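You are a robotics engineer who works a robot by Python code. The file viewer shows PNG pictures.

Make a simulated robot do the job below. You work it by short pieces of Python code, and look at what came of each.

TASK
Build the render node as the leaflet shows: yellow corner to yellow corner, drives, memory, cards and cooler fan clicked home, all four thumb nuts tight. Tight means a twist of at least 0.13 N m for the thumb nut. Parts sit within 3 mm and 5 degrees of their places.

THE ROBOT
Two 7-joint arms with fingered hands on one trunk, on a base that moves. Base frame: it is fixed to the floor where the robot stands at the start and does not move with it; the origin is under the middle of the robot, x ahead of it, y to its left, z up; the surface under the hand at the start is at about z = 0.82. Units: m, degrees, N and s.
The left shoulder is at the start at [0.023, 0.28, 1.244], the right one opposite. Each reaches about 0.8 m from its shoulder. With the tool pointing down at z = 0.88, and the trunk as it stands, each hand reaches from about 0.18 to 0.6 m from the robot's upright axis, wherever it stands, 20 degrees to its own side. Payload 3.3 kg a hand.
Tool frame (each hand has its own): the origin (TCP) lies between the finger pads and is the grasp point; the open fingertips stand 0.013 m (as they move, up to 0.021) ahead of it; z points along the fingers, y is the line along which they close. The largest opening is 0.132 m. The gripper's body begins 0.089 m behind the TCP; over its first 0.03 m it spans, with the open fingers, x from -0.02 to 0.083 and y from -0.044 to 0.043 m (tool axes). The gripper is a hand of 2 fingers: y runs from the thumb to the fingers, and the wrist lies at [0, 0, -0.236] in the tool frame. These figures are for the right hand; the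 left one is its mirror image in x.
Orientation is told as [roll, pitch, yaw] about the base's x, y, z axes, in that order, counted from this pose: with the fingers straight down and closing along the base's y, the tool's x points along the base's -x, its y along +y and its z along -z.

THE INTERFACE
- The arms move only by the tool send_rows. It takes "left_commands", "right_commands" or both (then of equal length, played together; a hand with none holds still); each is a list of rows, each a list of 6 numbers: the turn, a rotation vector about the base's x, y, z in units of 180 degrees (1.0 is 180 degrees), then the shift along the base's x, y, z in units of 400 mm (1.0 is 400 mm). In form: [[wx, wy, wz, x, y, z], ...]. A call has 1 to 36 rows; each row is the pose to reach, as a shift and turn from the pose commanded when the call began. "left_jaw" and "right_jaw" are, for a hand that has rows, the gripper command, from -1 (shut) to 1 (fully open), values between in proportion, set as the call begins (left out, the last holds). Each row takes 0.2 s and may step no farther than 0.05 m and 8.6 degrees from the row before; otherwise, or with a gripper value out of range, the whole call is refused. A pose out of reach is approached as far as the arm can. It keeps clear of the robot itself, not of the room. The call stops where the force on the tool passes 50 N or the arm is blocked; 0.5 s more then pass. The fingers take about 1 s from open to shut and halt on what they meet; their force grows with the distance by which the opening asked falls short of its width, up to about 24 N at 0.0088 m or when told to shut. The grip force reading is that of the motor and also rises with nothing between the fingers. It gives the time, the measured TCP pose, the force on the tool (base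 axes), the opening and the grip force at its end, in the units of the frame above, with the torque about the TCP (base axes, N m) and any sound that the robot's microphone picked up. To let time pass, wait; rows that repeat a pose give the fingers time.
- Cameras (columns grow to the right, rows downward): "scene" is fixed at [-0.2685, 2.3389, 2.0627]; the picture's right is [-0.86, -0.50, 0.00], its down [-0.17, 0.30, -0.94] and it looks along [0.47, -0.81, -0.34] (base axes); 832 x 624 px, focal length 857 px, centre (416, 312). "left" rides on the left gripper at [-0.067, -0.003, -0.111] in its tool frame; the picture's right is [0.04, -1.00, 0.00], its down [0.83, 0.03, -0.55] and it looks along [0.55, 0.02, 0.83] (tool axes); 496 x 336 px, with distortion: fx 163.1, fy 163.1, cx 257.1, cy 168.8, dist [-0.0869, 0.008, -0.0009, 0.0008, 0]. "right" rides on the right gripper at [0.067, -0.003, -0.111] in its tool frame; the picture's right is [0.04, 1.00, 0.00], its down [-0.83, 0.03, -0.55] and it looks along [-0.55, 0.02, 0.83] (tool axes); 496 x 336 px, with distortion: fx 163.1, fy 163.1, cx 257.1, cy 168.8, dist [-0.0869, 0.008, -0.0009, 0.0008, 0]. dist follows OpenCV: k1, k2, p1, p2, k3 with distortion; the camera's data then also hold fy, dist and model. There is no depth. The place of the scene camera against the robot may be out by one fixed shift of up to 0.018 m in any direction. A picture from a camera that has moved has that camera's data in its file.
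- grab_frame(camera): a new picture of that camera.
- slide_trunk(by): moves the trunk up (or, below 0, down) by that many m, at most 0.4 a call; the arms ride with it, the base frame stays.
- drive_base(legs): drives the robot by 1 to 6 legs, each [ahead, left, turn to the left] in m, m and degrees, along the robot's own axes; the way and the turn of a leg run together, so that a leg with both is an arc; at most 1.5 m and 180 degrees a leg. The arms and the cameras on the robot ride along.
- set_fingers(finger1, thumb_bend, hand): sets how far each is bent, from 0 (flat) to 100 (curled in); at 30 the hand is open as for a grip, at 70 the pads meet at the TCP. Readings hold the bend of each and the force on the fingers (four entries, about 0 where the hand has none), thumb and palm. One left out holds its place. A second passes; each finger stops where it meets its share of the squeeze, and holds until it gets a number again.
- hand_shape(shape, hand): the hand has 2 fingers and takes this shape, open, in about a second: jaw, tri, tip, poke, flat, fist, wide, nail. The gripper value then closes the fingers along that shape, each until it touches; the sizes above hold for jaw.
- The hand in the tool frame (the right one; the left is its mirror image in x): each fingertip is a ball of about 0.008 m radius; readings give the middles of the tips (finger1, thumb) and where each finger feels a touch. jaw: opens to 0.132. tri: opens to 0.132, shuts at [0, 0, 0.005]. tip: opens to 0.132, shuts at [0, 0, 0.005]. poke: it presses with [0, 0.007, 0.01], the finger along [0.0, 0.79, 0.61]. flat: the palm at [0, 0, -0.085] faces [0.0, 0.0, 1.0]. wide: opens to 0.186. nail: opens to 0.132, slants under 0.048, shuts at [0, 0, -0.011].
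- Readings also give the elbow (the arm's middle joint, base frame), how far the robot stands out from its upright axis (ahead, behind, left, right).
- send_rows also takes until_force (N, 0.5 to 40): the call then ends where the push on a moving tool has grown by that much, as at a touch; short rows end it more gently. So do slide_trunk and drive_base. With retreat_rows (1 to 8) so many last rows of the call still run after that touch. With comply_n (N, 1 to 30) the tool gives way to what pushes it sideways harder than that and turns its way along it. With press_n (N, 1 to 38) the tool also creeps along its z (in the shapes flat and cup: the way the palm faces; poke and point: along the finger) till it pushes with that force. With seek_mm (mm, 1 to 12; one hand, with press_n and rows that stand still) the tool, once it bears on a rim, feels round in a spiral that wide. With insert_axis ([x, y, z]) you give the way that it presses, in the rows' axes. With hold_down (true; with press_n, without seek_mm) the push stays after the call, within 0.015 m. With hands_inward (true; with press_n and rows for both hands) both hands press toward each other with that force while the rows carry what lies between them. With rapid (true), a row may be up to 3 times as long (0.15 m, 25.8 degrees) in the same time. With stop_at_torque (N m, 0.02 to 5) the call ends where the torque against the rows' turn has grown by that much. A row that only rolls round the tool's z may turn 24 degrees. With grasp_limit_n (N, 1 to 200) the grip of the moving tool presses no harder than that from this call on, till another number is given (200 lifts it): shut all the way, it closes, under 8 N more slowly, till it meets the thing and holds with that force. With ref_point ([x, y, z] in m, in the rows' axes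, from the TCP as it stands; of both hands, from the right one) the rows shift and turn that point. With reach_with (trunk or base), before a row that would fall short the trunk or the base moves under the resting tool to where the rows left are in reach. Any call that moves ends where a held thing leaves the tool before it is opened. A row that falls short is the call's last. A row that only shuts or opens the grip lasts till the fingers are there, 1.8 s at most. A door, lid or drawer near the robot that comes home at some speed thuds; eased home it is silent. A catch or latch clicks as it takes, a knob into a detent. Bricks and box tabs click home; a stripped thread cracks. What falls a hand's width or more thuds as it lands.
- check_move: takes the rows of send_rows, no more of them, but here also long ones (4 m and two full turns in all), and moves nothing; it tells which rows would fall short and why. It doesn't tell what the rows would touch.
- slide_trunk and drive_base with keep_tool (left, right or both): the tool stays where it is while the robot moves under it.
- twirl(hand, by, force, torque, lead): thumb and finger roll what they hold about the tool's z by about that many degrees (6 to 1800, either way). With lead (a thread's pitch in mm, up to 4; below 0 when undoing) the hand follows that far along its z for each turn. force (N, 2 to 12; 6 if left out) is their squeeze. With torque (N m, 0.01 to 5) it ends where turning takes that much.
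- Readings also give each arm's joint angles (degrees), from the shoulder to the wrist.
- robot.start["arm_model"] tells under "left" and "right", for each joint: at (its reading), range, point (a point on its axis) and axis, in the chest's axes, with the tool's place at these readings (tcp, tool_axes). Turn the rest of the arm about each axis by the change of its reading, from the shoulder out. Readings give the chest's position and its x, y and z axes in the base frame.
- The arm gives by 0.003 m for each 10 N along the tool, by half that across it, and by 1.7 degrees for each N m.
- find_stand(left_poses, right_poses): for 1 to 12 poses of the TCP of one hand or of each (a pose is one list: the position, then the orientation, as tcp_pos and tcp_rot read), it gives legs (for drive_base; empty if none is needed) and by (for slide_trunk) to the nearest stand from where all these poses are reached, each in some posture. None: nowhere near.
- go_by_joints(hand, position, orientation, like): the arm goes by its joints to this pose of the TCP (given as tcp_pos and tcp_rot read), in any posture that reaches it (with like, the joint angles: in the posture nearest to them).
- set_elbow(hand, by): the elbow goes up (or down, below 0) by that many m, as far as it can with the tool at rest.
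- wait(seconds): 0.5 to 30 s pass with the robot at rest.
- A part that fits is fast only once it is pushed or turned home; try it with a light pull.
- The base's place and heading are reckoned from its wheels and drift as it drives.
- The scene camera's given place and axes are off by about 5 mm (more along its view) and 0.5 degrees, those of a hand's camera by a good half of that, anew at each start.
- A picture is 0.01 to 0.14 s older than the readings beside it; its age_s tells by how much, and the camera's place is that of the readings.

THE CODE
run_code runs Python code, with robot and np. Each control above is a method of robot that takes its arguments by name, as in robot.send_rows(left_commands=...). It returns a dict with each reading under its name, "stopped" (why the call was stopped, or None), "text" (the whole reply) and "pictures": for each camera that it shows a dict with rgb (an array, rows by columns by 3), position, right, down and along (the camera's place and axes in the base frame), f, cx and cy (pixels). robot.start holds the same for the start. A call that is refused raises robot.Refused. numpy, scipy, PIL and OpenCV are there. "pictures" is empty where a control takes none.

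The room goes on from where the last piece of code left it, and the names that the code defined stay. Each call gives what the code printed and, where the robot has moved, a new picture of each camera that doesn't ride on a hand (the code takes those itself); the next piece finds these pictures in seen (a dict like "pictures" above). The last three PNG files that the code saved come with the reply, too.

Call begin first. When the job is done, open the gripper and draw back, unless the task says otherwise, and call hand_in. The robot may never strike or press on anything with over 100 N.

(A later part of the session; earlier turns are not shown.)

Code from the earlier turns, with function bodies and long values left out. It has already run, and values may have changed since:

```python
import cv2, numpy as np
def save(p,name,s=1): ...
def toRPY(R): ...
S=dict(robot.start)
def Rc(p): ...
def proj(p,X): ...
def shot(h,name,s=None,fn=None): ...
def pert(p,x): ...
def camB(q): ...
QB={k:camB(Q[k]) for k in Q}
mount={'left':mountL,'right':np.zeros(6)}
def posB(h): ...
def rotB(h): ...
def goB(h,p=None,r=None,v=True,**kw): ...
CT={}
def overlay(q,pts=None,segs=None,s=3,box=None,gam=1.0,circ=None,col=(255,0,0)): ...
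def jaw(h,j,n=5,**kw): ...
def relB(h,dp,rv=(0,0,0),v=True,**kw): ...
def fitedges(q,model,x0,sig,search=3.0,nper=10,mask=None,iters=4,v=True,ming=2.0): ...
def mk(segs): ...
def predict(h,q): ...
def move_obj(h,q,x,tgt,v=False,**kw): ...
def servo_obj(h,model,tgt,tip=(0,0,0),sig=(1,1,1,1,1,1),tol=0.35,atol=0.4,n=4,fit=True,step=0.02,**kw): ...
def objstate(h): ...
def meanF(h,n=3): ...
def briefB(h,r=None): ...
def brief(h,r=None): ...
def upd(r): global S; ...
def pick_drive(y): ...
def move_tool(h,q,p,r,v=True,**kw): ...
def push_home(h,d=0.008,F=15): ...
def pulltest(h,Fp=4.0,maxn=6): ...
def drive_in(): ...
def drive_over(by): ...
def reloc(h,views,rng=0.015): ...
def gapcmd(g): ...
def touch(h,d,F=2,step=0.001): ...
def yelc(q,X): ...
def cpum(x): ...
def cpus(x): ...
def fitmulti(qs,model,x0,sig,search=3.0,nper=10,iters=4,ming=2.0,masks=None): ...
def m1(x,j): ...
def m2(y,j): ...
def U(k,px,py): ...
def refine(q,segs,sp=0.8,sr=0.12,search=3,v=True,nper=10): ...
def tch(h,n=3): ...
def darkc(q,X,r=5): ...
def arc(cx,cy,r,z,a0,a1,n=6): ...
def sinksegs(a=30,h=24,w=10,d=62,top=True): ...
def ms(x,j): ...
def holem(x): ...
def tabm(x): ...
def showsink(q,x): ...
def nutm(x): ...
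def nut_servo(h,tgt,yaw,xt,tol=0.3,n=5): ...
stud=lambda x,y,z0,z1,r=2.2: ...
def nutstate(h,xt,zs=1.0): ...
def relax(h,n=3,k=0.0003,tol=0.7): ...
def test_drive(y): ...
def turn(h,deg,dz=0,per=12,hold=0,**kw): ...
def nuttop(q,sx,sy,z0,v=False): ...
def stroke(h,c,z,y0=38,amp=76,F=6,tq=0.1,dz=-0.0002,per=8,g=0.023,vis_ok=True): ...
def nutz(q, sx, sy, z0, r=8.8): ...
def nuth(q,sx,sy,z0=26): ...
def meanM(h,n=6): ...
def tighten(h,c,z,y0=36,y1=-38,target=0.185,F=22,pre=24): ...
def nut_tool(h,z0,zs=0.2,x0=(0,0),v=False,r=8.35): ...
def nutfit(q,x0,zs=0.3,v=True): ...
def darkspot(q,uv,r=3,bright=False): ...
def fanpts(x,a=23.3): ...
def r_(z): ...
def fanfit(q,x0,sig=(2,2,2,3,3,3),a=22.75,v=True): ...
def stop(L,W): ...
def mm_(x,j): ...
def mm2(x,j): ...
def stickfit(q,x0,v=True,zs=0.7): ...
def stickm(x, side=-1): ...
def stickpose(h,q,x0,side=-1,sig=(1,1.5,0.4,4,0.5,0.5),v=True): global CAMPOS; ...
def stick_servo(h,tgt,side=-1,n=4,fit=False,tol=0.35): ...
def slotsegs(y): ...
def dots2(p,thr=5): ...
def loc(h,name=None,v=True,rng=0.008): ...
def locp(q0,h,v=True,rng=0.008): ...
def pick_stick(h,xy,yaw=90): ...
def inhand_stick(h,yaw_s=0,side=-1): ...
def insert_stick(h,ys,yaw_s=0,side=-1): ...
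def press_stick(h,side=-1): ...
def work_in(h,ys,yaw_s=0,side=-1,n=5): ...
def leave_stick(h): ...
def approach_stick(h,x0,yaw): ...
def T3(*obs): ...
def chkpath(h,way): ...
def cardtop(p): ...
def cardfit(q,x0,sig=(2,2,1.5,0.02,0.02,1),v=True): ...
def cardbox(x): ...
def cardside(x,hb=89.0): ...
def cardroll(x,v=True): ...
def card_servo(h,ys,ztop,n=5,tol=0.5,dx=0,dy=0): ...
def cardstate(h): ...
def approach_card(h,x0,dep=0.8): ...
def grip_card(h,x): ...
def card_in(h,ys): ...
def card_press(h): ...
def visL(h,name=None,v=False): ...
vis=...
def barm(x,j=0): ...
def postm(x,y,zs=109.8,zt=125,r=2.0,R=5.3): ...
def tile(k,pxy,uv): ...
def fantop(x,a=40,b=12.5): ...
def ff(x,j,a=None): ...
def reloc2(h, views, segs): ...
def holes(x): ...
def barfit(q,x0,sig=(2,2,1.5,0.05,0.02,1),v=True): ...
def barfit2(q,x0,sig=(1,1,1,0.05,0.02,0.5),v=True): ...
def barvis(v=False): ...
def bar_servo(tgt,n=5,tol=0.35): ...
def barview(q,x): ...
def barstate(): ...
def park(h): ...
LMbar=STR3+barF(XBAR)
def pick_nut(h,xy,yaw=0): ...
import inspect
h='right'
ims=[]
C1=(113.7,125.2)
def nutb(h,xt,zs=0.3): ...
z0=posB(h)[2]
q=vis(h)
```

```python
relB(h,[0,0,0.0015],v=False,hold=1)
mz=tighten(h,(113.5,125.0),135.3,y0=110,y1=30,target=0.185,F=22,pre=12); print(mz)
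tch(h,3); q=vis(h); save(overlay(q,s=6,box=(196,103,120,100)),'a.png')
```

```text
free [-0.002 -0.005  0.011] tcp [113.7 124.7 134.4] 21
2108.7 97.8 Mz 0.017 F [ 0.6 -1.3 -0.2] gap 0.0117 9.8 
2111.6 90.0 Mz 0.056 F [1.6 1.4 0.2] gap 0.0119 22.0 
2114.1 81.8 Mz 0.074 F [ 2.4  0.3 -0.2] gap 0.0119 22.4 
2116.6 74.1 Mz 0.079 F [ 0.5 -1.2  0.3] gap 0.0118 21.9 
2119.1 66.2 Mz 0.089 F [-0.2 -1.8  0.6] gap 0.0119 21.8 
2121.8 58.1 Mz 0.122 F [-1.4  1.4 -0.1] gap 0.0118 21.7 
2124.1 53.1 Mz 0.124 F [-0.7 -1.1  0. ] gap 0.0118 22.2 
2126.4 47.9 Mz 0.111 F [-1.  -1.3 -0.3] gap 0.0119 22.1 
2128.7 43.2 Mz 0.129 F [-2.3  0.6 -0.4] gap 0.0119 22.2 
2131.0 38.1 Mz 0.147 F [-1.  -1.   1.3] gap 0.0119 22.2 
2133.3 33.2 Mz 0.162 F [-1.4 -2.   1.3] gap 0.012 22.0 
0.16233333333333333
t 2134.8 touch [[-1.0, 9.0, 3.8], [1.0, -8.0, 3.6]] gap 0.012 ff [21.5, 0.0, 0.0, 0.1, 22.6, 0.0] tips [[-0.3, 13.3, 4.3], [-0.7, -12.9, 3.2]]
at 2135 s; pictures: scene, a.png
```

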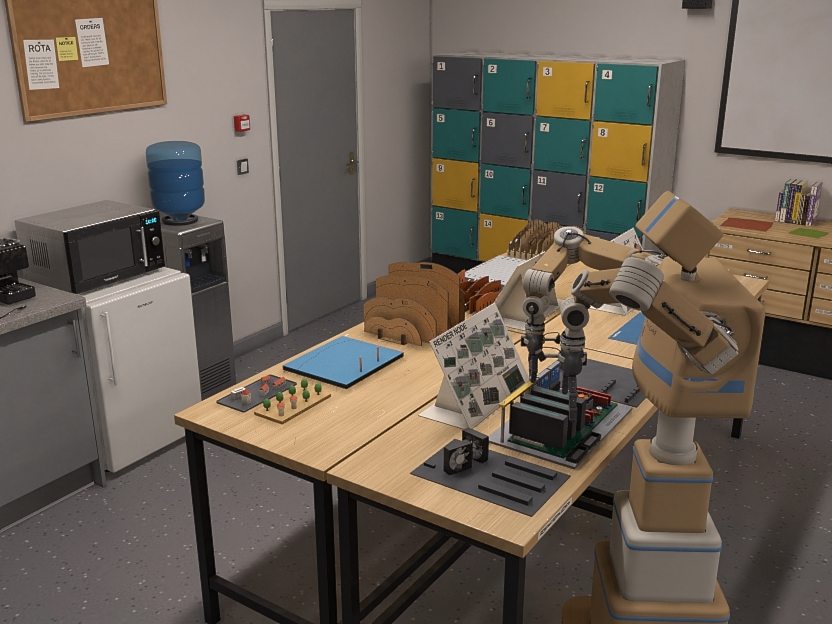

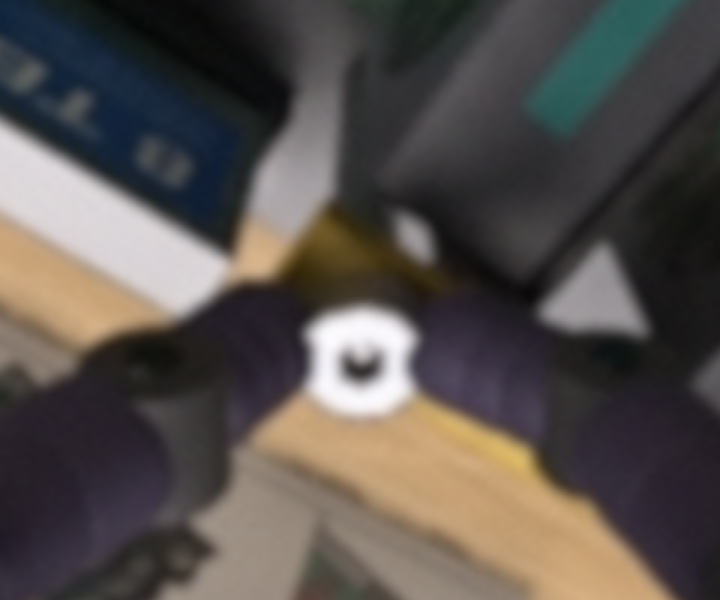

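```python
mz=tighten(h,(113.5,125.0),135.3,y0=115,y1=35,target=0.19,F=22,pre=16); print(mz)
tch(h,3)
```

```text
free [ 0.008  0.005 -0.006] tcp [112.8 124.6 135.8] 21
2146.8 98.8 Mz 0.096 F [ 1.1 -5.5 -0.3] gap 0.012 21.8 
2149.3 90.9 Mz 0.103 F [-1.  -4.8 -0.2] gap 0.012 21.5 
2151.6 86.2 Mz 0.066 F [ 0.  -2.5  0. ] gap 0.012 22.2 
2154.1 78.4 Mz 0.149 F [-0.3 -2.9  0. ] gap 0.012 22.5 
2156.4 73.1 Mz 0.183 F [-2.7 -2.   0.1] gap 0.012 21.5 
2158.7 68.1 Mz 0.181 F [-0.8 -3.5 -0.2] gap 0.0121 21.7 
2161.2 63.3 Mz 0.191 F [-1.4 -2.4 -0.2] gap 0.0121 22.3 
  confirm 0.182
0.182
t 2165.7 touch [[-1.0, 7.9, 4.9], [1.1, -7.8, 4.1]] gap 0.0121 ff [23.1, 0.0, 0.1, 0.1, 22.5, 0.1] tips [[-0.5, 13.0, 4.6], [-0.4, -12.8, 4.6]]
at 2166 s; pictures: scene
```

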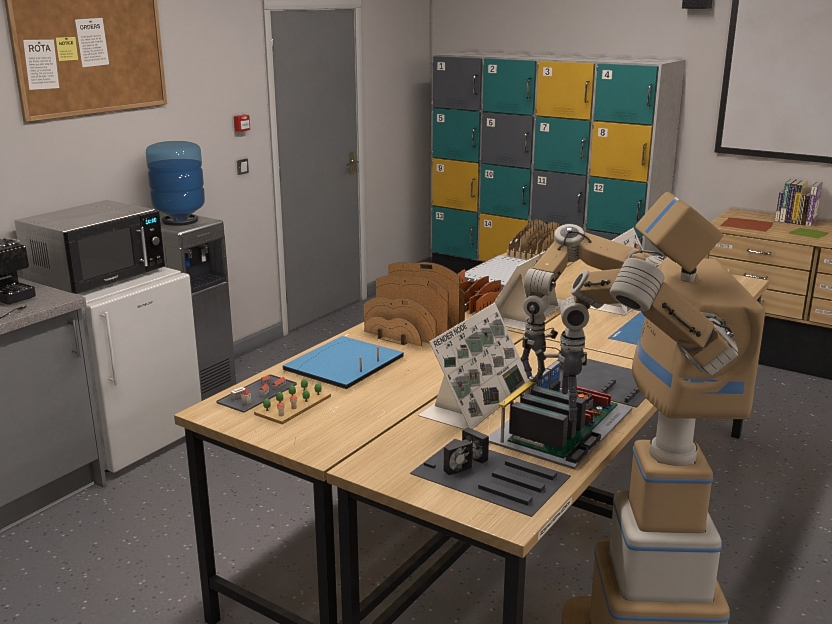

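```python
turn(h,-8,per=6,hold=1,stop_at_torque=0.2); m,f=meanM(h,12); print('Mz',np.round(m,3),np.round(f,1))
jaw(h,gapcmd(0.024),n=4); m0,f0=meanM(h,10); print('free',np.round(m0,3))
relB(h,[0,0,0.03]); turn(h,-toRPY(rotB(h))[2],per=15); briefB(h)
q=vis(h,'P1d'); print(q['n'],np.round(q['tp']*1000,1)); save(overlay(q,s=2),'a.png')
print(S['chest_position'] if 'chest_position' in S else [k for k in S if 'chest' in k or 'trunk' in k])
chkpath(h,[([113.8,306.3,166],0),([113.8,306.3,166],110),([113.8,306.3,135],110),([113.8,306.3,135],-10)])
chkpath(h,[([80,60,150],0),([75,-40,110],0),([80,-160,80],0),([150,-300,45],0),([176,-307,30],0),([176,-307,0],0)])
```

```text
Mz [-0.002  0.018  0.193] [-2.4 -2.6  0.1]
free [-0.002  0.003  0.006]
r t 2175.6 B [114.4 125.1 168.2] [-0.2 -0.4 55.2] F [-0.5 -0.2 -0.1] M [-0.    0.02  0.03] gap 0.0232 gf 0.1  
r t 2176.8 B [113.9 125.7 167. ] [ 0.5 -0.3 -0.5] F [ 0.5  0.  -0.1] M [ 0.01 -0.03  0.02] gap 0.0232 gf 0.1  
17 [114.3 125.3 167. ]
['trunk travel left (down, up)', 'chest position', 'chest axes']
21 every row is in reach
right fingertips at the last pose, as now bent (base frame): [[0.636, 0.276, 0.968], [0.626, 0.236, 0.969]]
14 every row is in reach
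right fingertips at the last pose, as now bent (base frame): [[0.654, -0.34, 0.833], [0.652, -0.381, 0.834]]
at 2177 s; pictures: scene, a.png
```

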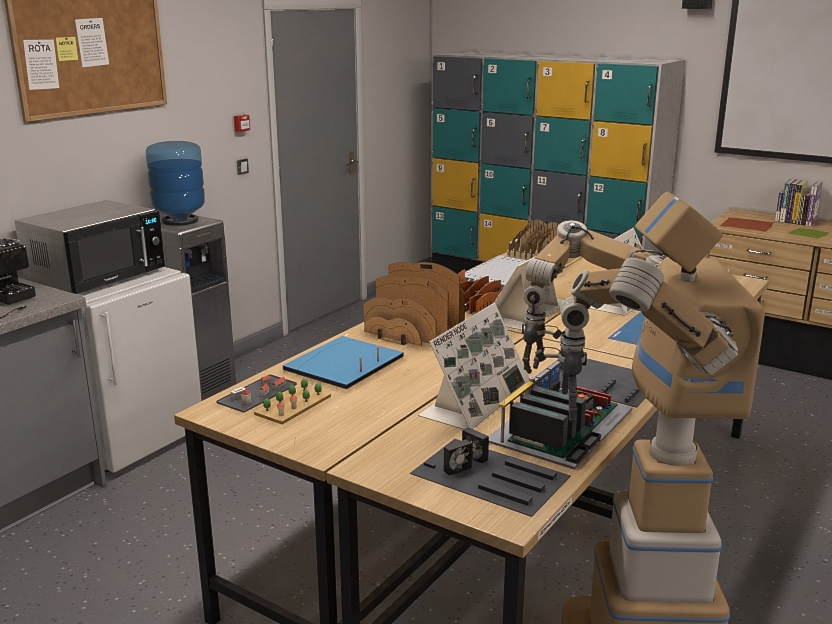

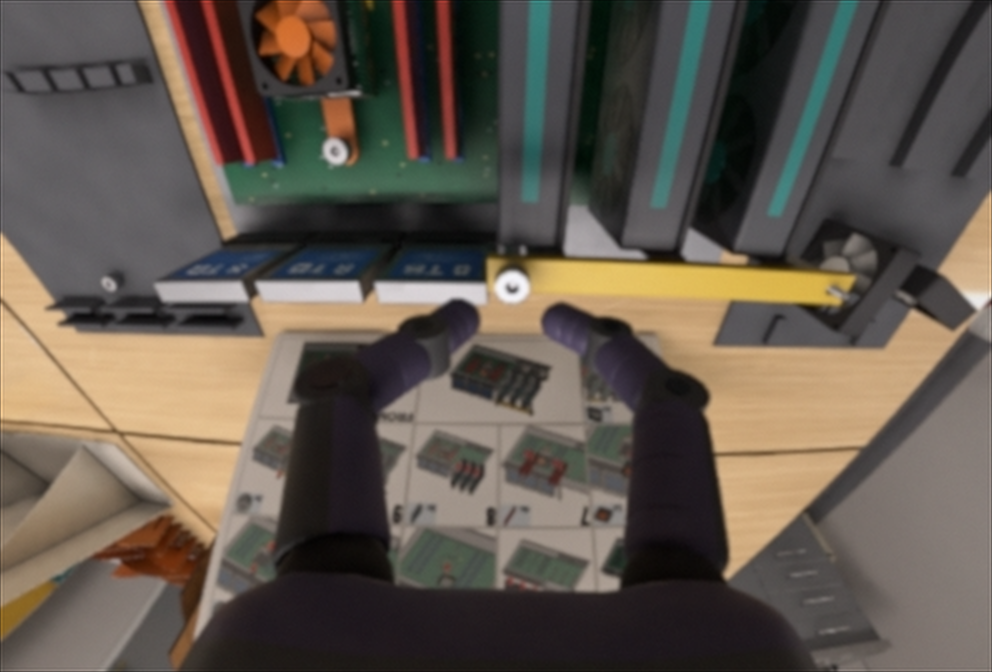

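```python
goB(h,np.array([113.8,306.3,166])/1000,[0,0,0])
goB(h,np.array([113.8,306.3,150])/1000,[0,0,0]); qa=vis(h,'P2a',v=True)
turn(h,90,per=15); briefB(h); qb=vis(h,'P2b',v=True)
save(overlay(qa,segs=[list(s) for s in LMbar],s=2),'a.png'); save(overlay(qb,segs=[list(s) for s in LMbar],s=2),'b.png')
print(qa['n'],qb['n'],np.round(qa['tp']*1000,1),np.round(qb['tp']*1000,1))
```

```text
r t 2178.3 B [115.  306.4 166.7] [-0.3  0.   0.2] F [ 0.4 -0.4  0.5] M [-0.02 -0.01 -0.01] gap 0.0232 gf 0.2  
r t 2179.5 B [116.6 304.5 149.5] [-0.1  0.   0.2] F [-0.2  0.5 -0.4] M [-0.02  0.01 -0.01] gap 0.0232 gf 0.1  
pnp n 1 / 5 rms 0.0 dC mm [0.4  1.39 0.  ] drot [0. 0. 0.]
r t 2181.1 B [113.5 304.7 148.4] [ 0.1  0.2 90.2] F [ 0.2  0.5 -0.2] M [-0.03  0.01 -0.03] gap 0.0232 gf 0.0  
code18:24: RuntimeWarning: Mean of empty slice.
  if v: print('pnp n',ok.sum(),'/',len(uv),'rms',np.round(np.sqrt((e**2).mean()),3),'dC mm',np.round((q['position']-p['position'])*1000,2),'drot',np.round(np.degrees(x[3:]),2))
numpy/_core/_methods.py:144: RuntimeWarning: invalid value encountered in scalar divide
  ret = ret.dtype.type(ret / rcount)
pnp n 0 / 5 rms nan dC mm [0. 0. 0.] drot [0. 0. 0.]
-1 0 [115.1 304.7 150.1] [111.  303.8 147.9]
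at 2181 s; pictures: scene, a.png, b.png
```

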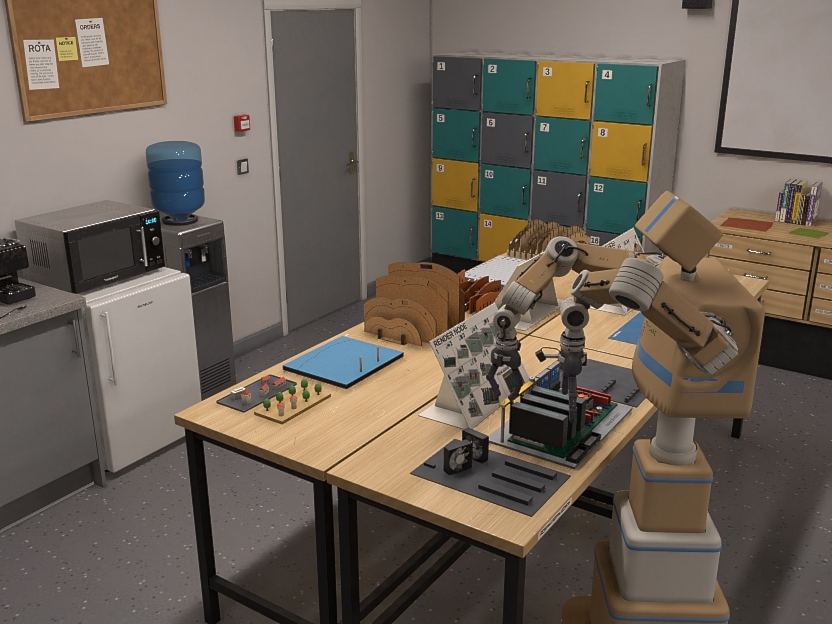

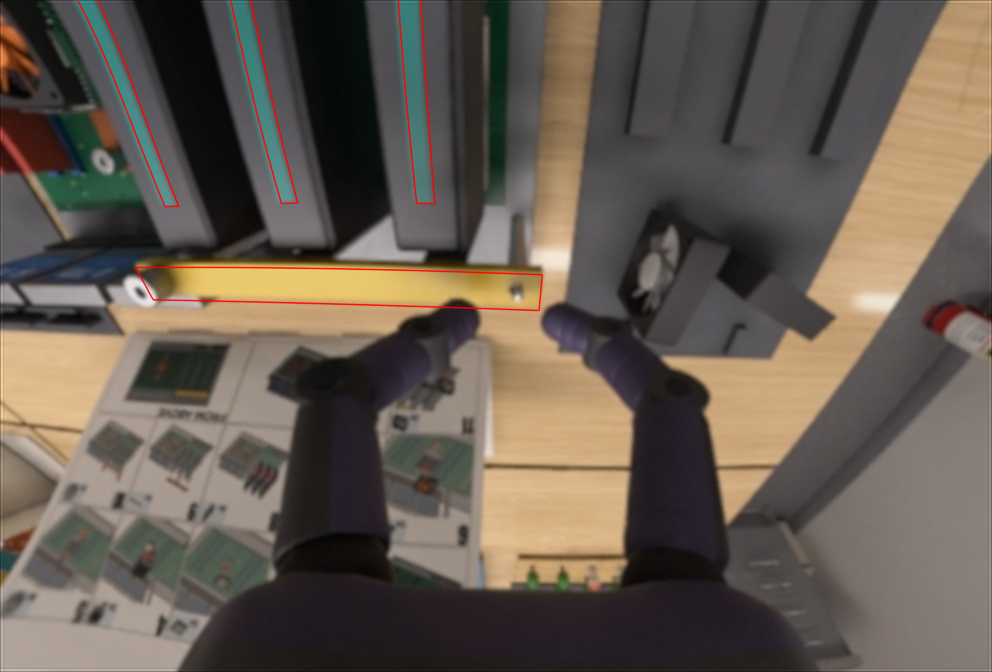

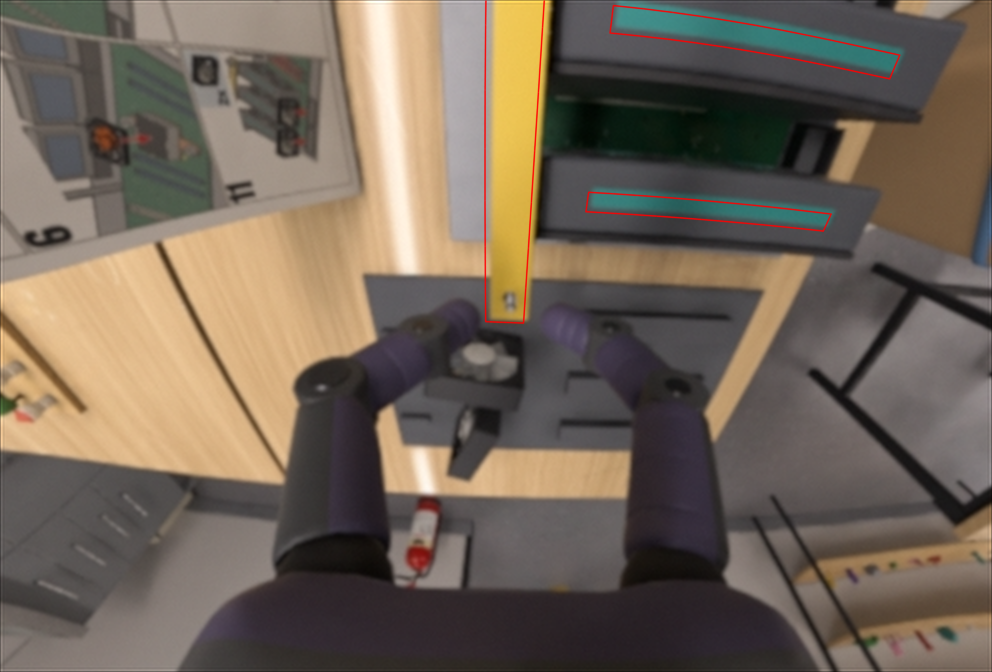

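```python
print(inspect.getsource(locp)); print(np.round(np.array([list(s[0])+list(s[1]) for s in LMbar])*1000,1))
def fromread(h,name=None):
    p=shot(h,name or '_'); q=camB(pert(p,mount[h])); q['hand']=h; q['n']=0
    R=Rc(q).T@Rc(CT[h]); q['tR']=R; q['tp']=q['position']-R@CT[h]['position']; return q
def refB(q,segs,v=False):
    q1=refine(q,segs,sp=2.0,sr=0.2,search=4.5,v=False); q2=refine(q1,segs,sp=0.7,sr=0.1,search=2,v=v); q2['n']=10; return q2
ims=[]
for qq in (qa,qb):
    q2=refB(qq,LMbar,v=True); print(np.round(q2['tp']*1000,1),np.round(toRPY(q2['tR']),2))
    uv=proj(q2,np.array([113.8,306.3,126])/1000)[0]
    sg=[list(s) for s in mk(arc(113.8,306.3,2,130,0,360,10)+arc(113.8,306.3,2.0,120.9,0,360,10))([0]*6)]+[list(s) for s in LMbar]
    bx=(int(uv[0])-20,int(uv[1])-20,40,40)
    ims.append(np.vstack([overlay(q2,segs=sg,s=10,box=bx),overlay(q2,s=10,box=bx)]))
save(np.hstack(ims),'a.png')
```

```text
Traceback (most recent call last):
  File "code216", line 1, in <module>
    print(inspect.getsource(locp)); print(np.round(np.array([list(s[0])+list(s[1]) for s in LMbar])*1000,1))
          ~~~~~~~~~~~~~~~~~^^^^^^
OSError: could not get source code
at 2181 s; pictures: none, as the robot has not moved
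```

```python
print(np.round(np.array([list(s[0])+list(s[1]) for s in LMbar])*1000,1))
def fromread(h,name=None):
    p=shot(h,name or '_'); q=camB(pert(p,mount[h])); q['hand']=h; q['n']=0
    R=Rc(q).T@Rc(CT[h]); q['tR']=R; q['tp']=q['position']-R@CT[h]['position']; return q
def refB(q,segs,v=False):
    q1=refine(q,segs,sp=2.0,sr=0.2,search=4.5,v=False); q2=refine(q1,segs,sp=0.7,sr=0.1,search=2,v=v); q2['n']=10; return q2
ims=[]
for qq in (qa,qb):
    q2=refB(qq,LMbar,v=True); print(np.round(q2['tp']*1000,1),np.round(toRPY(q2['tR']),2))
    uv=proj(q2,np.array([113.8,306.3,126])/1000)[0]
    sg=[list(s) for s in mk(arc(113.8,306.3,2,130,0,360,10)+arc(113.8,306.3,2.0,120.9,0,360,10))([0]*6)]+[list(s) for s in LMbar]
    bx=(int(uv[0])-20,int(uv[1])-20,40,40)
    ims.append(np.vstack([overlay(q2,segs=sg,s=10,box=bx),overlay(q2,s=10,box=bx)]))
save(np.hstack(ims),'a.png')
```

```text
[[-41.5 128.8 104.4  79.4 128.5 104.3]
 [ 79.4 128.5 104.3  79.5 137.  104.4]
 [ 79.5 137.  104.4 -41.5 137.2 104.4]
 [-41.5 137.2 104.4 -41.5 128.8 104.4]
 [-41.6 193.5 104.2  79.3 194.  104.1]
 [ 79.3 194.  104.1  79.3 202.5 104.1]
 [ 79.3 202.5 104.1 -41.6 201.9 104.3]
 [-41.6 201.9 104.3 -41.6 193.5 104.2]
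 [-41.8 258.8 104.2  79.1 259.5 103.8]
 [ 79.1 259.5 103.8  79.1 267.9 103.9]
 [ 79.1 267.9 103.9 -41.8 267.2 104.2]
 [-41.8 267.2 104.2 -41.8 258.8 104.2]
 [105.1 113.2 121.4 123.5 113.2 121.4]
 [123.5 113.2 121.4 123.3 318.  120.5]
 [123.3 318.  120.5 104.9 318.  120.5]
 [104.9 318.  120.5 105.1 113.2 121.4]]
fit n 88 / 160 rms px 0.42 x [ 0.01  0.11  0.25  0.09 -0.01 -0.02] sd [0.19 0.32 0.32 0.11 0.07 0.07]
[116.8 305.  147.6] [-0.4   0.1  -0.14]
fit n 98 / 160 rms px 0.28 x [-0.04  0.    0.03  0.01  0.01  0.01] sd [0.18 0.22 0.2  0.08 0.06 0.04]
[113.1 305.5 147.6] [ 0.28  0.23 90.08]
at 2181 s; pictures: a.png
```

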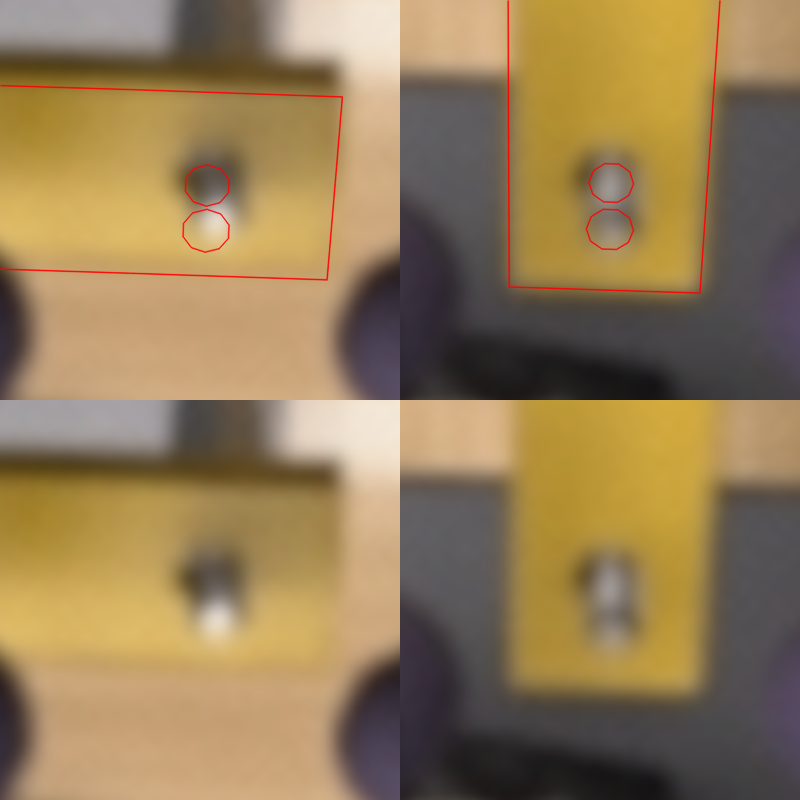

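```python
C2=(113.7,307.1)
relB(h,[0,0,0.02],v=False); turn(h,-toRPY(rotB(h))[2],per=15); briefB(h)
for p in [[113.8,300,168],[113.9,125.2,168],[80,60,150],[75,-40,110],[80,-160,80],[150,-300,45]]:
    goB(h,np.array(p)/1000,[0,0,0],v=False)
goB(h,np.array([176.3,-307,25])/1000,[0,0,0])
print(S[h+'_finger_gap'])
q=vis(h,'N4',v=True); print(q['n'],np.round(q['tp']*1000,1))
x=nutfit(q,[176.3,-305,0.0],zs=0.15)
save(overlay(q,segs=[list(s) for s in nutm(list(x)+[0,0,0,8.35])],s=2),'a.png')
```

```text
r t 2183.4 B [111.4 306.4 169.8] [-0.3 -0.1 -0.2] F [ 0.3 -0.4 -0.8] M [ 0.03  0.   -0.03] gap 0.0232 gf 0.1  
r t 2192.1 B [ 175.3 -308.3   23.4] [-0.1  0.1 -0.2] F [ 0.1 -0.2  0.2] M [ 0.02  0.01 -0.02] gap 0.0232 gf 0.1  
0.0232
0 [ 173.4 -307.8   23.2]
fit n 32 / 32 rms px 0.2 x [ 174.05 -307.46    0.07] sd [0.13 0.08 0.17]
at 2192 s; pictures: scene, a.png
```

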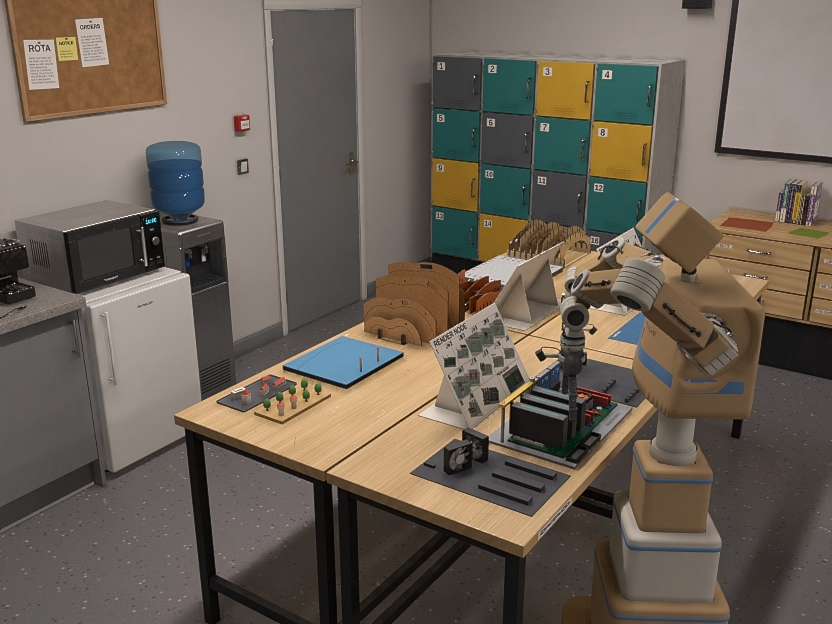

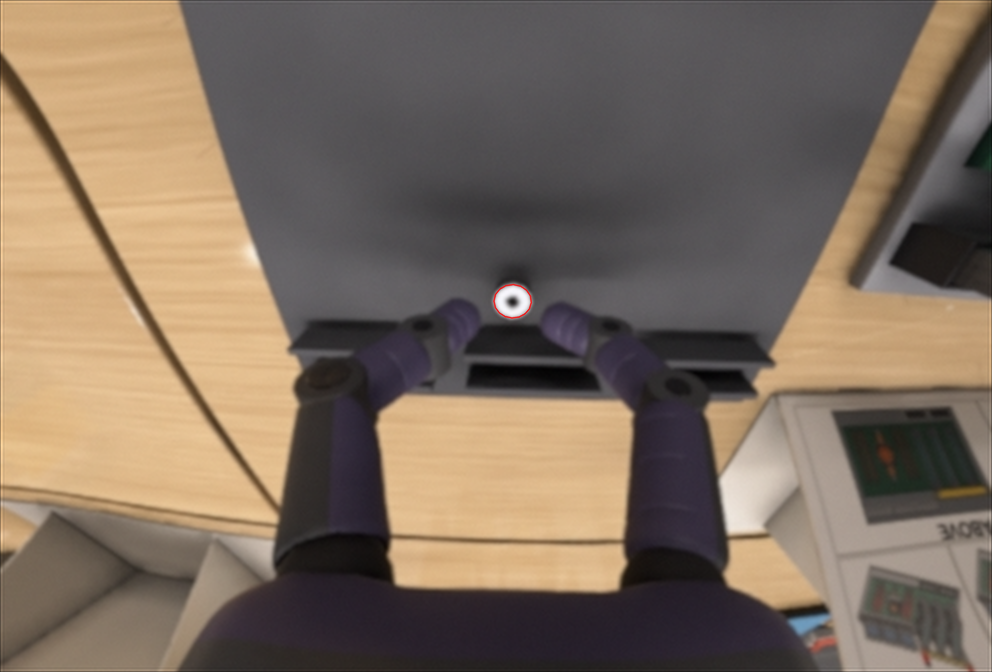

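```python
qt,xt=pick_nut(h,(174.0,-307.5))
relB(h,[0,0,0.008],step=0.004,v=False); relB(h,[0,0,0.02],step=0.008)
qt,xt=nut_tool(h,0.6,zs=0.3,v=True); tch(h,3)
save(overlay(qt,s=4,box=(156,93,200,140)),'a.png')
```

```text
fit n 32 / 32 rms px 0.2 x [ 174.03 -307.47    0.08] sd [0.13 0.08 0.18]
r t 2193.4 B [ 176.  -307.9    5.7] [-0.1  0.1 -0.2] F [-0.1 -0.2  0.2] M [ 0.02  0.02 -0.03] gap 0.0232 gf 0.0  
r t 2196.1 B [ 176.8 -308.2    0. ] [-0.1  0.1 -0.2] F [-0.9 -0.5  1.1] M [-0.01  0.04  0.  ] gap 0.0245 gf 0.0 STOP stopped in row 11 (right hand): the force on the tool changed by as much as was asked; the commanded pose now  
nut in tool [-0.6115 -0.4962  0.5184] z -0.00015343848311943908
nut in tool [-0.8373  0.8827  0.4987] z 0.00014656151688052788
nut in tool [1.0826 0.0567 0.5157] z -0.00115343848311944
nut in tool [-0.2617 -0.2829  0.5155] z -0.00015343848311943908
t 2201.5 touch [[0.3, 9.4, 7.2], [-0.8, -7.6, 5.1]] gap 0.0116 ff [5.2, 0.0, 0.0, 0.0, 4.5, 0.1] tips [[0.3, 14.8, 5.8], [0.0, -14.4, 4.7]]
fit n 40 / 40 rms px 0.31 x [-0.28  0.41  0.55] sd [0.11 0.08 0.12]
r t 2203.2 B [ 175.7 -308.4   29. ] [-0.1  0.  -0.2] F [-0.6 -0.3  0.7] M [ 0.   -0.02  0.02] gap 0.0114 gf 4.3  
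fit n 40 / 40 rms px 0.31 x [ 0.4   0.64 -0.68] sd [0.43 0.08 0.71]
t 2204.7 touch [[0.8, 8.6, 5.9], [-0.8, -7.9, 5.2]] gap 0.0114 ff [4.2, 0.0, 0.1, 0.0, 4.2, 0.0] tips [[-0.4, 16.1, 5.2], [0.0, -14.4, 4.7]]
at 2205 s; pictures: scene, a.png
```

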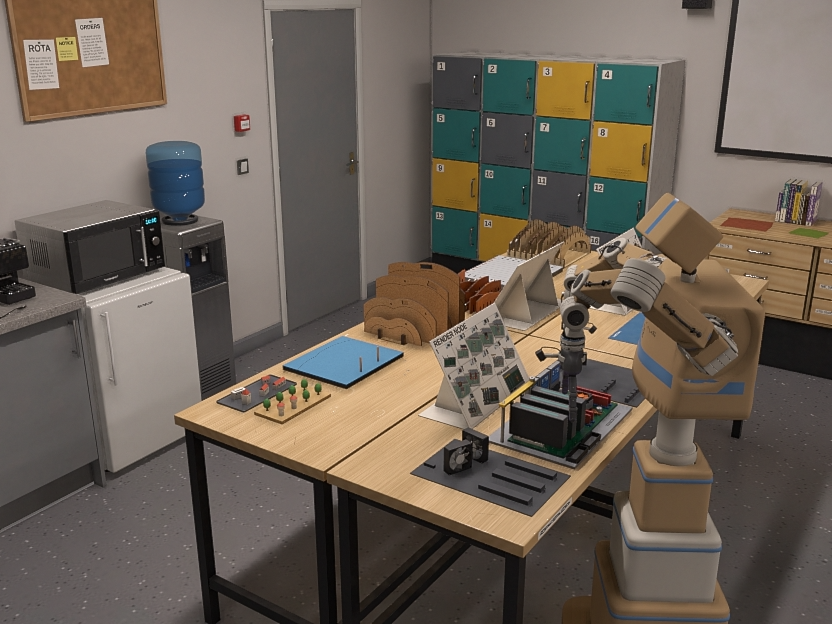

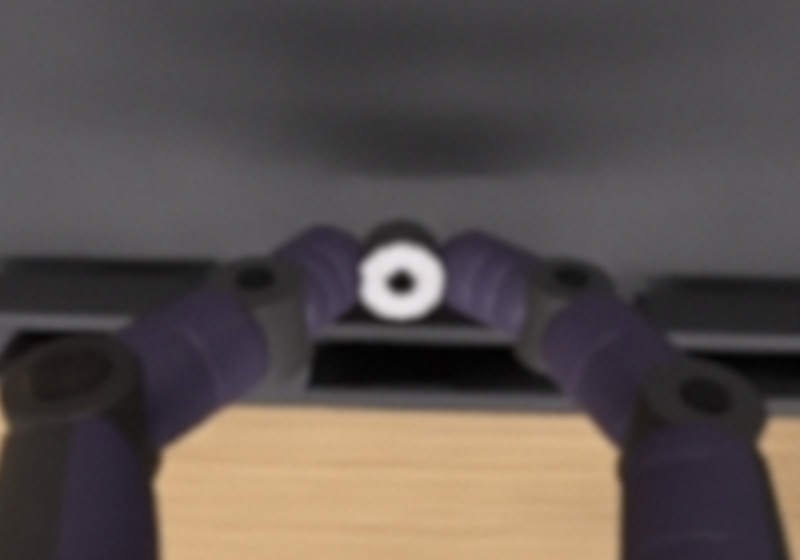

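```python
for p in [[150,-300,45],[80,-160,80],[75,-40,110],[80,60,150],[100,100,172],[113.7,307.1,172]]:
    goB(h,np.array(p)/1000,[0,0,0],v=False)
turn(h,90,per=15); goB(h,np.array([113.7,307.1,156])/1000,[0,0,90])
HM=np.zeros((336,496),bool); HM[143:,135:365]=True; HM[280:]=True
def refineM(q,segs,sp,sr,search,mask,v=False,nper=14):
    def m(x): return (pert(q,np.r_[x[:3]/1000,np.radians(x[3:])]),segs)
    x=fitedges(q,m,np.zeros(6),[sp]*3+[sr]*3,search=search,v=v,nper=nper,mask=mask)
    q2=pert(q,np.r_[x[:3]/1000,np.radians(x[3:])]); hh=q['hand']; R=Rc(q2).T@Rc(CT[hh]); q2['tR']=R; q2['tp']=q2['position']-R@CT[hh]['position']; return q2
def visP(h,name=None,v=False):
    q=fromread(h); q=refineM(q,LMbar,2.0,0.15,4.5,HM); q=refineM(q,LMbar,0.7,0.06,2,HM,v=v); q['n']=10
    if name: QB[name]=q
    return q
vis=visP
for i in range(3):
    q=vis(h,v=True); print(np.round(q['tp']*1000,2),np.round(toRPY(q['tR']),2))
sg=[list(s) for s in mk(arc(C2[0],C2[1],2,128.7,0,360,10)+arc(C2[0],C2[1],2.0,120.9,0,360,10))([0]*6)]+[list(s) for s in LMbar]
save(overlay(q,segs=sg,s=2),'a.png'); save(np.hstack([overlay(q,segs=sg,s=12,box=(236,128,40,45)),overlay(q,s=12,box=(236,128,40,45))]),'b.png')
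```

```text
r t 2215.0 B [113.1 306.3 157.4] [-0.1  0.1 89.9] F [-0.6  0.7  0. ] M [-0.04  0.02  0.  ] gap 0.0104 gf 4.7  
fit n 124 / 224 rms px 0.27 x [ 0.04  0.05 -0.02  0.01 -0.01 -0.01] sd [0.15 0.18 0.18 0.05 0.05 0.04]
[114.44 306.72 156.21] [-0.21  0.18 89.93]
fit n 124 / 224 rms px 0.29 x [ 0.04  0.03 -0.04 -0.   -0.01 -0.01] sd [0.15 0.18 0.18 0.05 0.05 0.04]
[114.38 306.63 156.3 ] [-0.19  0.06 89.97]
fit n 124 / 224 rms px 0.28 x [ 0.03  0.01 -0.04 -0.   -0.01 -0.  ] sd [0.15 0.18 0.18 0.05 0.05 0.04]
[114.49 306.62 156.3 ] [-0.14  0.06 89.94]
at 2215 s; pictures: scene, a.png, b.png
```

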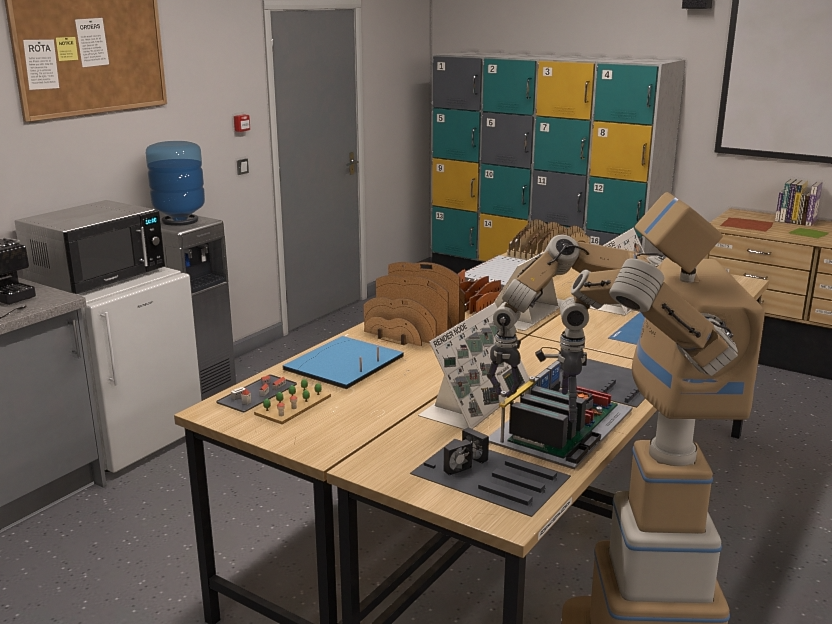

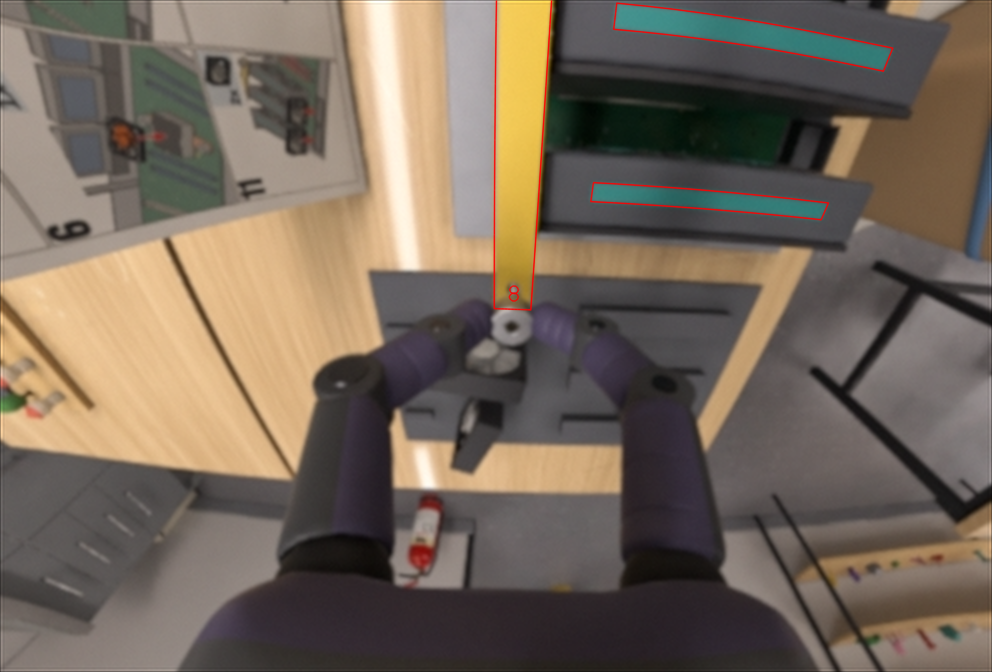

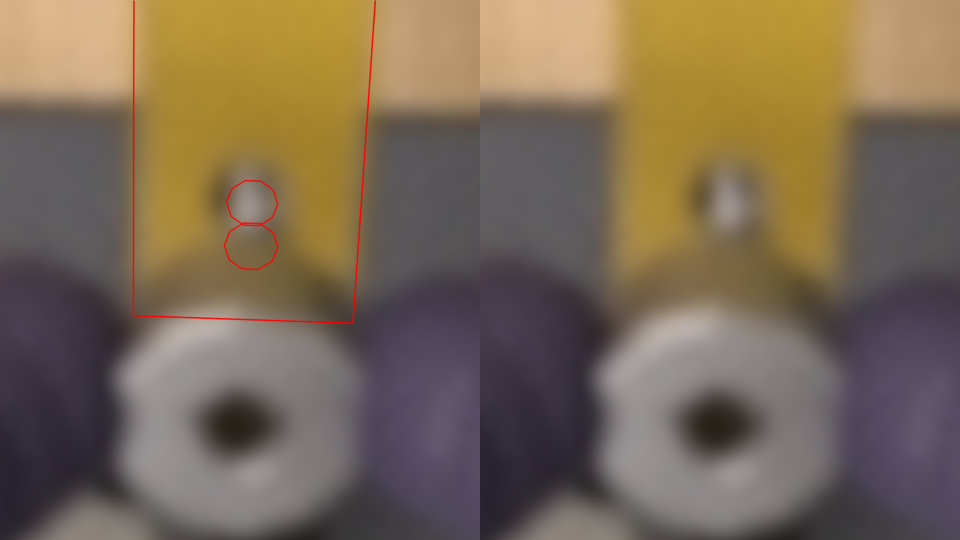

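```python
C2=(113.8,306.9); xt=(0,0.6,0.5)
q,xt=nut_servo(h,[C2[0],C2[1],136],90,xt,tol=0.8,n=2)
q,xt=nut_servo(h,[C2[0],C2[1],132],90,xt,tol=0.3,n=5)
relB(h,[0,0,-0.009],step=0.0008,until_force=2.2)
q,xt,b,top=nutb(h,xt); print(meanF(h))
save(overlay(q,s=12,box=(236,133,40,40)),'a.png')
```

```text
n 10 err [-0.42  0.31 -7.76] [0.08 0.16 0.06] in hand [0.03 0.29 0.49]
 n 10 err [ 0.58 -0.66  0.85] [0.1  0.16 0.05] in hand [-0.03  0.23  0.48]
 n 10 err [ 0.53 -0.66 -3.18] [0.06 0.14 0.05] in hand [-0.06  0.22  0.47]
 n 10 err [-0.23 -1.15 -0.04] [0.03 0.2  0.02] in hand [-0.11  0.19  0.46]
 n 10 err [-0.22  0.08  1.42] [0.1  0.24 0.02] in hand [0.01 0.37 0.44]
 n 10 err [ 0.35 -0.34 -0.41] [0.03 0.21 0.07] in hand [-0.03  0.38  0.43]
 n 10 err [-0.18  0.95 -1.02] [0.04 0.24 0.06] in hand [0.   0.36 0.42]
 n 10 err [ 0.81 -0.38  1.18] [0.07 0.14 0.02] in hand [0.01 0.38 0.4 ]
r t 2220.9 B [113.2 306.  139.1] [-0.1  0.1 89.9] F [-0.4  0.8 -2.3] M [0.01 0.   0.  ] gap 0.0102 gf 4.0 STOP stopped in row 9 (right hand): the force on the tool changed by as much as was asked; the commanded pose now l 
 n 10 bottom xy [113.76 305.79] top [113.73 305.8  139.61] in hand [ 0.93 -0.05 -1.15]
[ 0.5   0.84 -1.82]
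at 2222 s; pictures: scene, a.png
```

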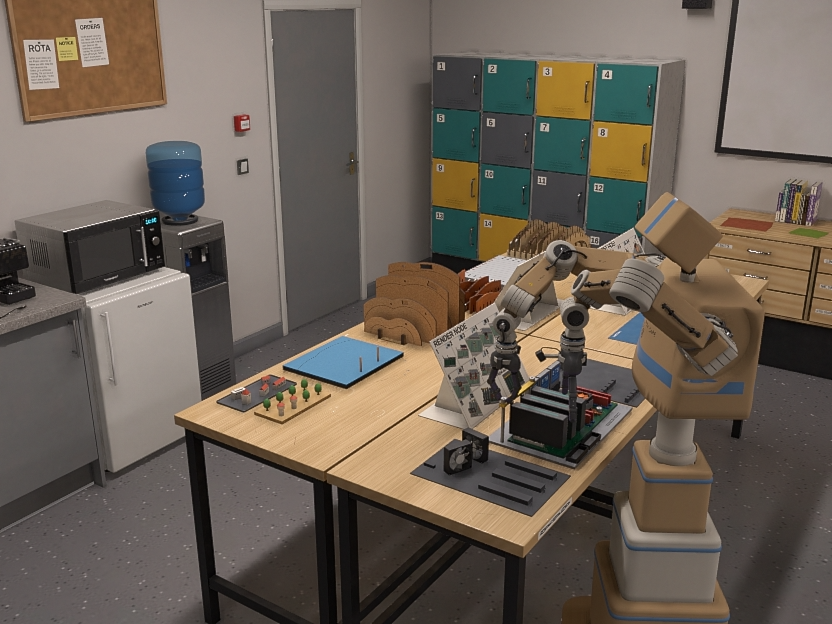

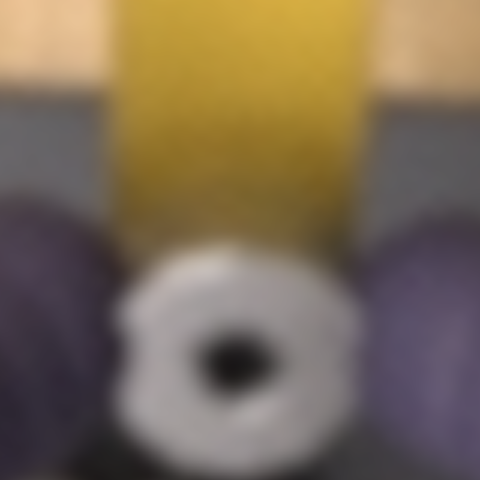

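```python
relB(h,[0,0,-0.004],step=0.0006,until_force=3.2); print(meanF(h))
q,xt,b,top=nutb(h,xt)
jaw(h,-1,n=2,grasp_limit_n=6)
r=turn(h,-95,dz=-0.0003,per=8,hold=2,stop_at_torque=0.1); briefB(h); print(r['stopped'],meanF(h))
q,xt,b,top=nutb(h,xt); tch(h,3)
save(overlay(q,s=6,box=(196,103,120,100)),'a.png')
```

```text
r t 2223.3 B [113.1 306.1 138.2] [-0.1  0.1 89.9] F [1.3 0.3 2.1] M [-0.01 -0.02 -0.03] gap 0.0106 gf 4.9 STOP stopped in row 6 (right hand): the force on the tool changed by as much as was asked; the commanded pose now l 
[0.9  0.25 1.61]
 n 10 bottom xy [113.6  305.73] top [113.56 305.74 139.69] in hand [ 1.15  0.11 -2.19]
r t 2227.5 B [112.2 307.4 137.1] [-0.3  0.1 -5.1] F [-2.3 -2.   0.8] M [0.04 0.01 0.02] gap 0.0116 gf 5.8  
None [-1.88 -1.16  1.22]
 n 10 bottom xy [111.8  308.31] top [111.72 308.35 137.16] in hand [ 0.44  0.15 -0.44]
t 2229.7 touch [[-0.4, 8.4, 6.2], [0.2, -8.0, 5.0]] gap 0.0105 ff [5.8, 0.0, 0.0, 0.0, 6.6, 0.1] tips [[-0.5, 13.9, 6.2], [-0.4, -14.6, 5.2]]
at 2230 s; pictures: scene, a.png
```

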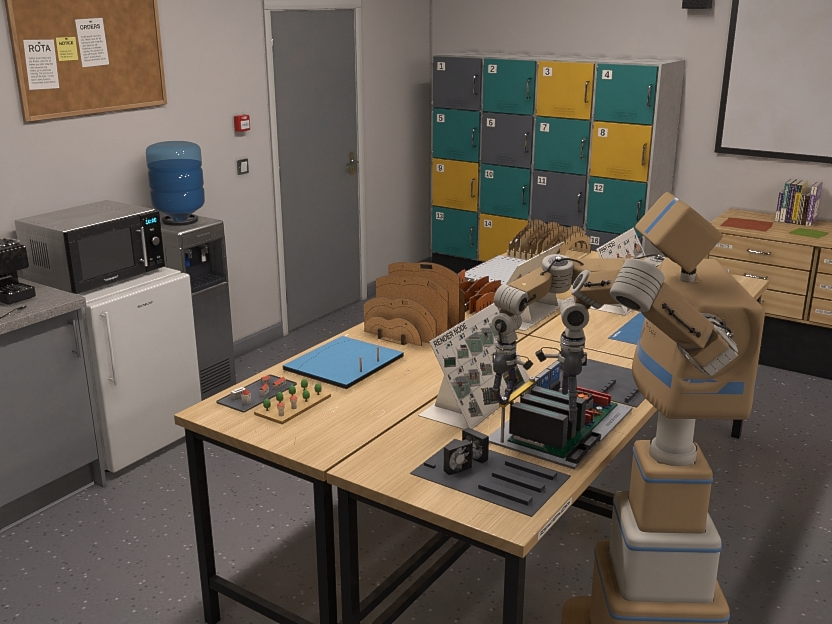

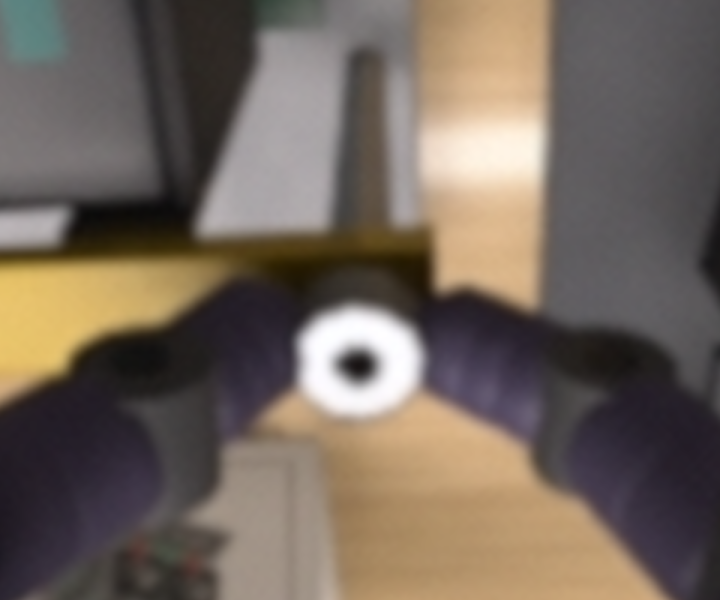

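```python
jaw(h,gapcmd(0.023),n=3); q=vis(h); print(np.round(q['tp']*1000,1)); x=nutfit(q,[113.7,307.1,137],zs=2)
relB(h,[0,0,0.001],v=False,hold=1)
turn(h,100-toRPY(rotB(h))[2],per=20); q2=vis(h); print(np.round(q2['tp']*1000,1)); x2=nutfit(q2,[113.7,307.1,137],zs=2)
print(nuth(q,113.8,307.1,137),nuth(q2,113.8,307.1,137))
save(np.hstack([overlay(q,s=5,box=(196,103,120,100)),overlay(q2,s=5,box=(196,103,120,100))]),'a.png')
```

```text
[112.3 308.2 136.2]
fit n 32 / 32 rms px 0.13 x [112.78 308.11 135.3 ] sd [0.4  0.08 0.64]
[113.4 307.3 137.6]
fit n 32 / 32 rms px 0.29 x [114.05 304.14 141.9 ] sd [0.11 0.42 0.73]
[113.8  307.99 133.65   8.47] [113.52 307.07 136.97   8.77]
at 2233 s; pictures: scene, a.png
```

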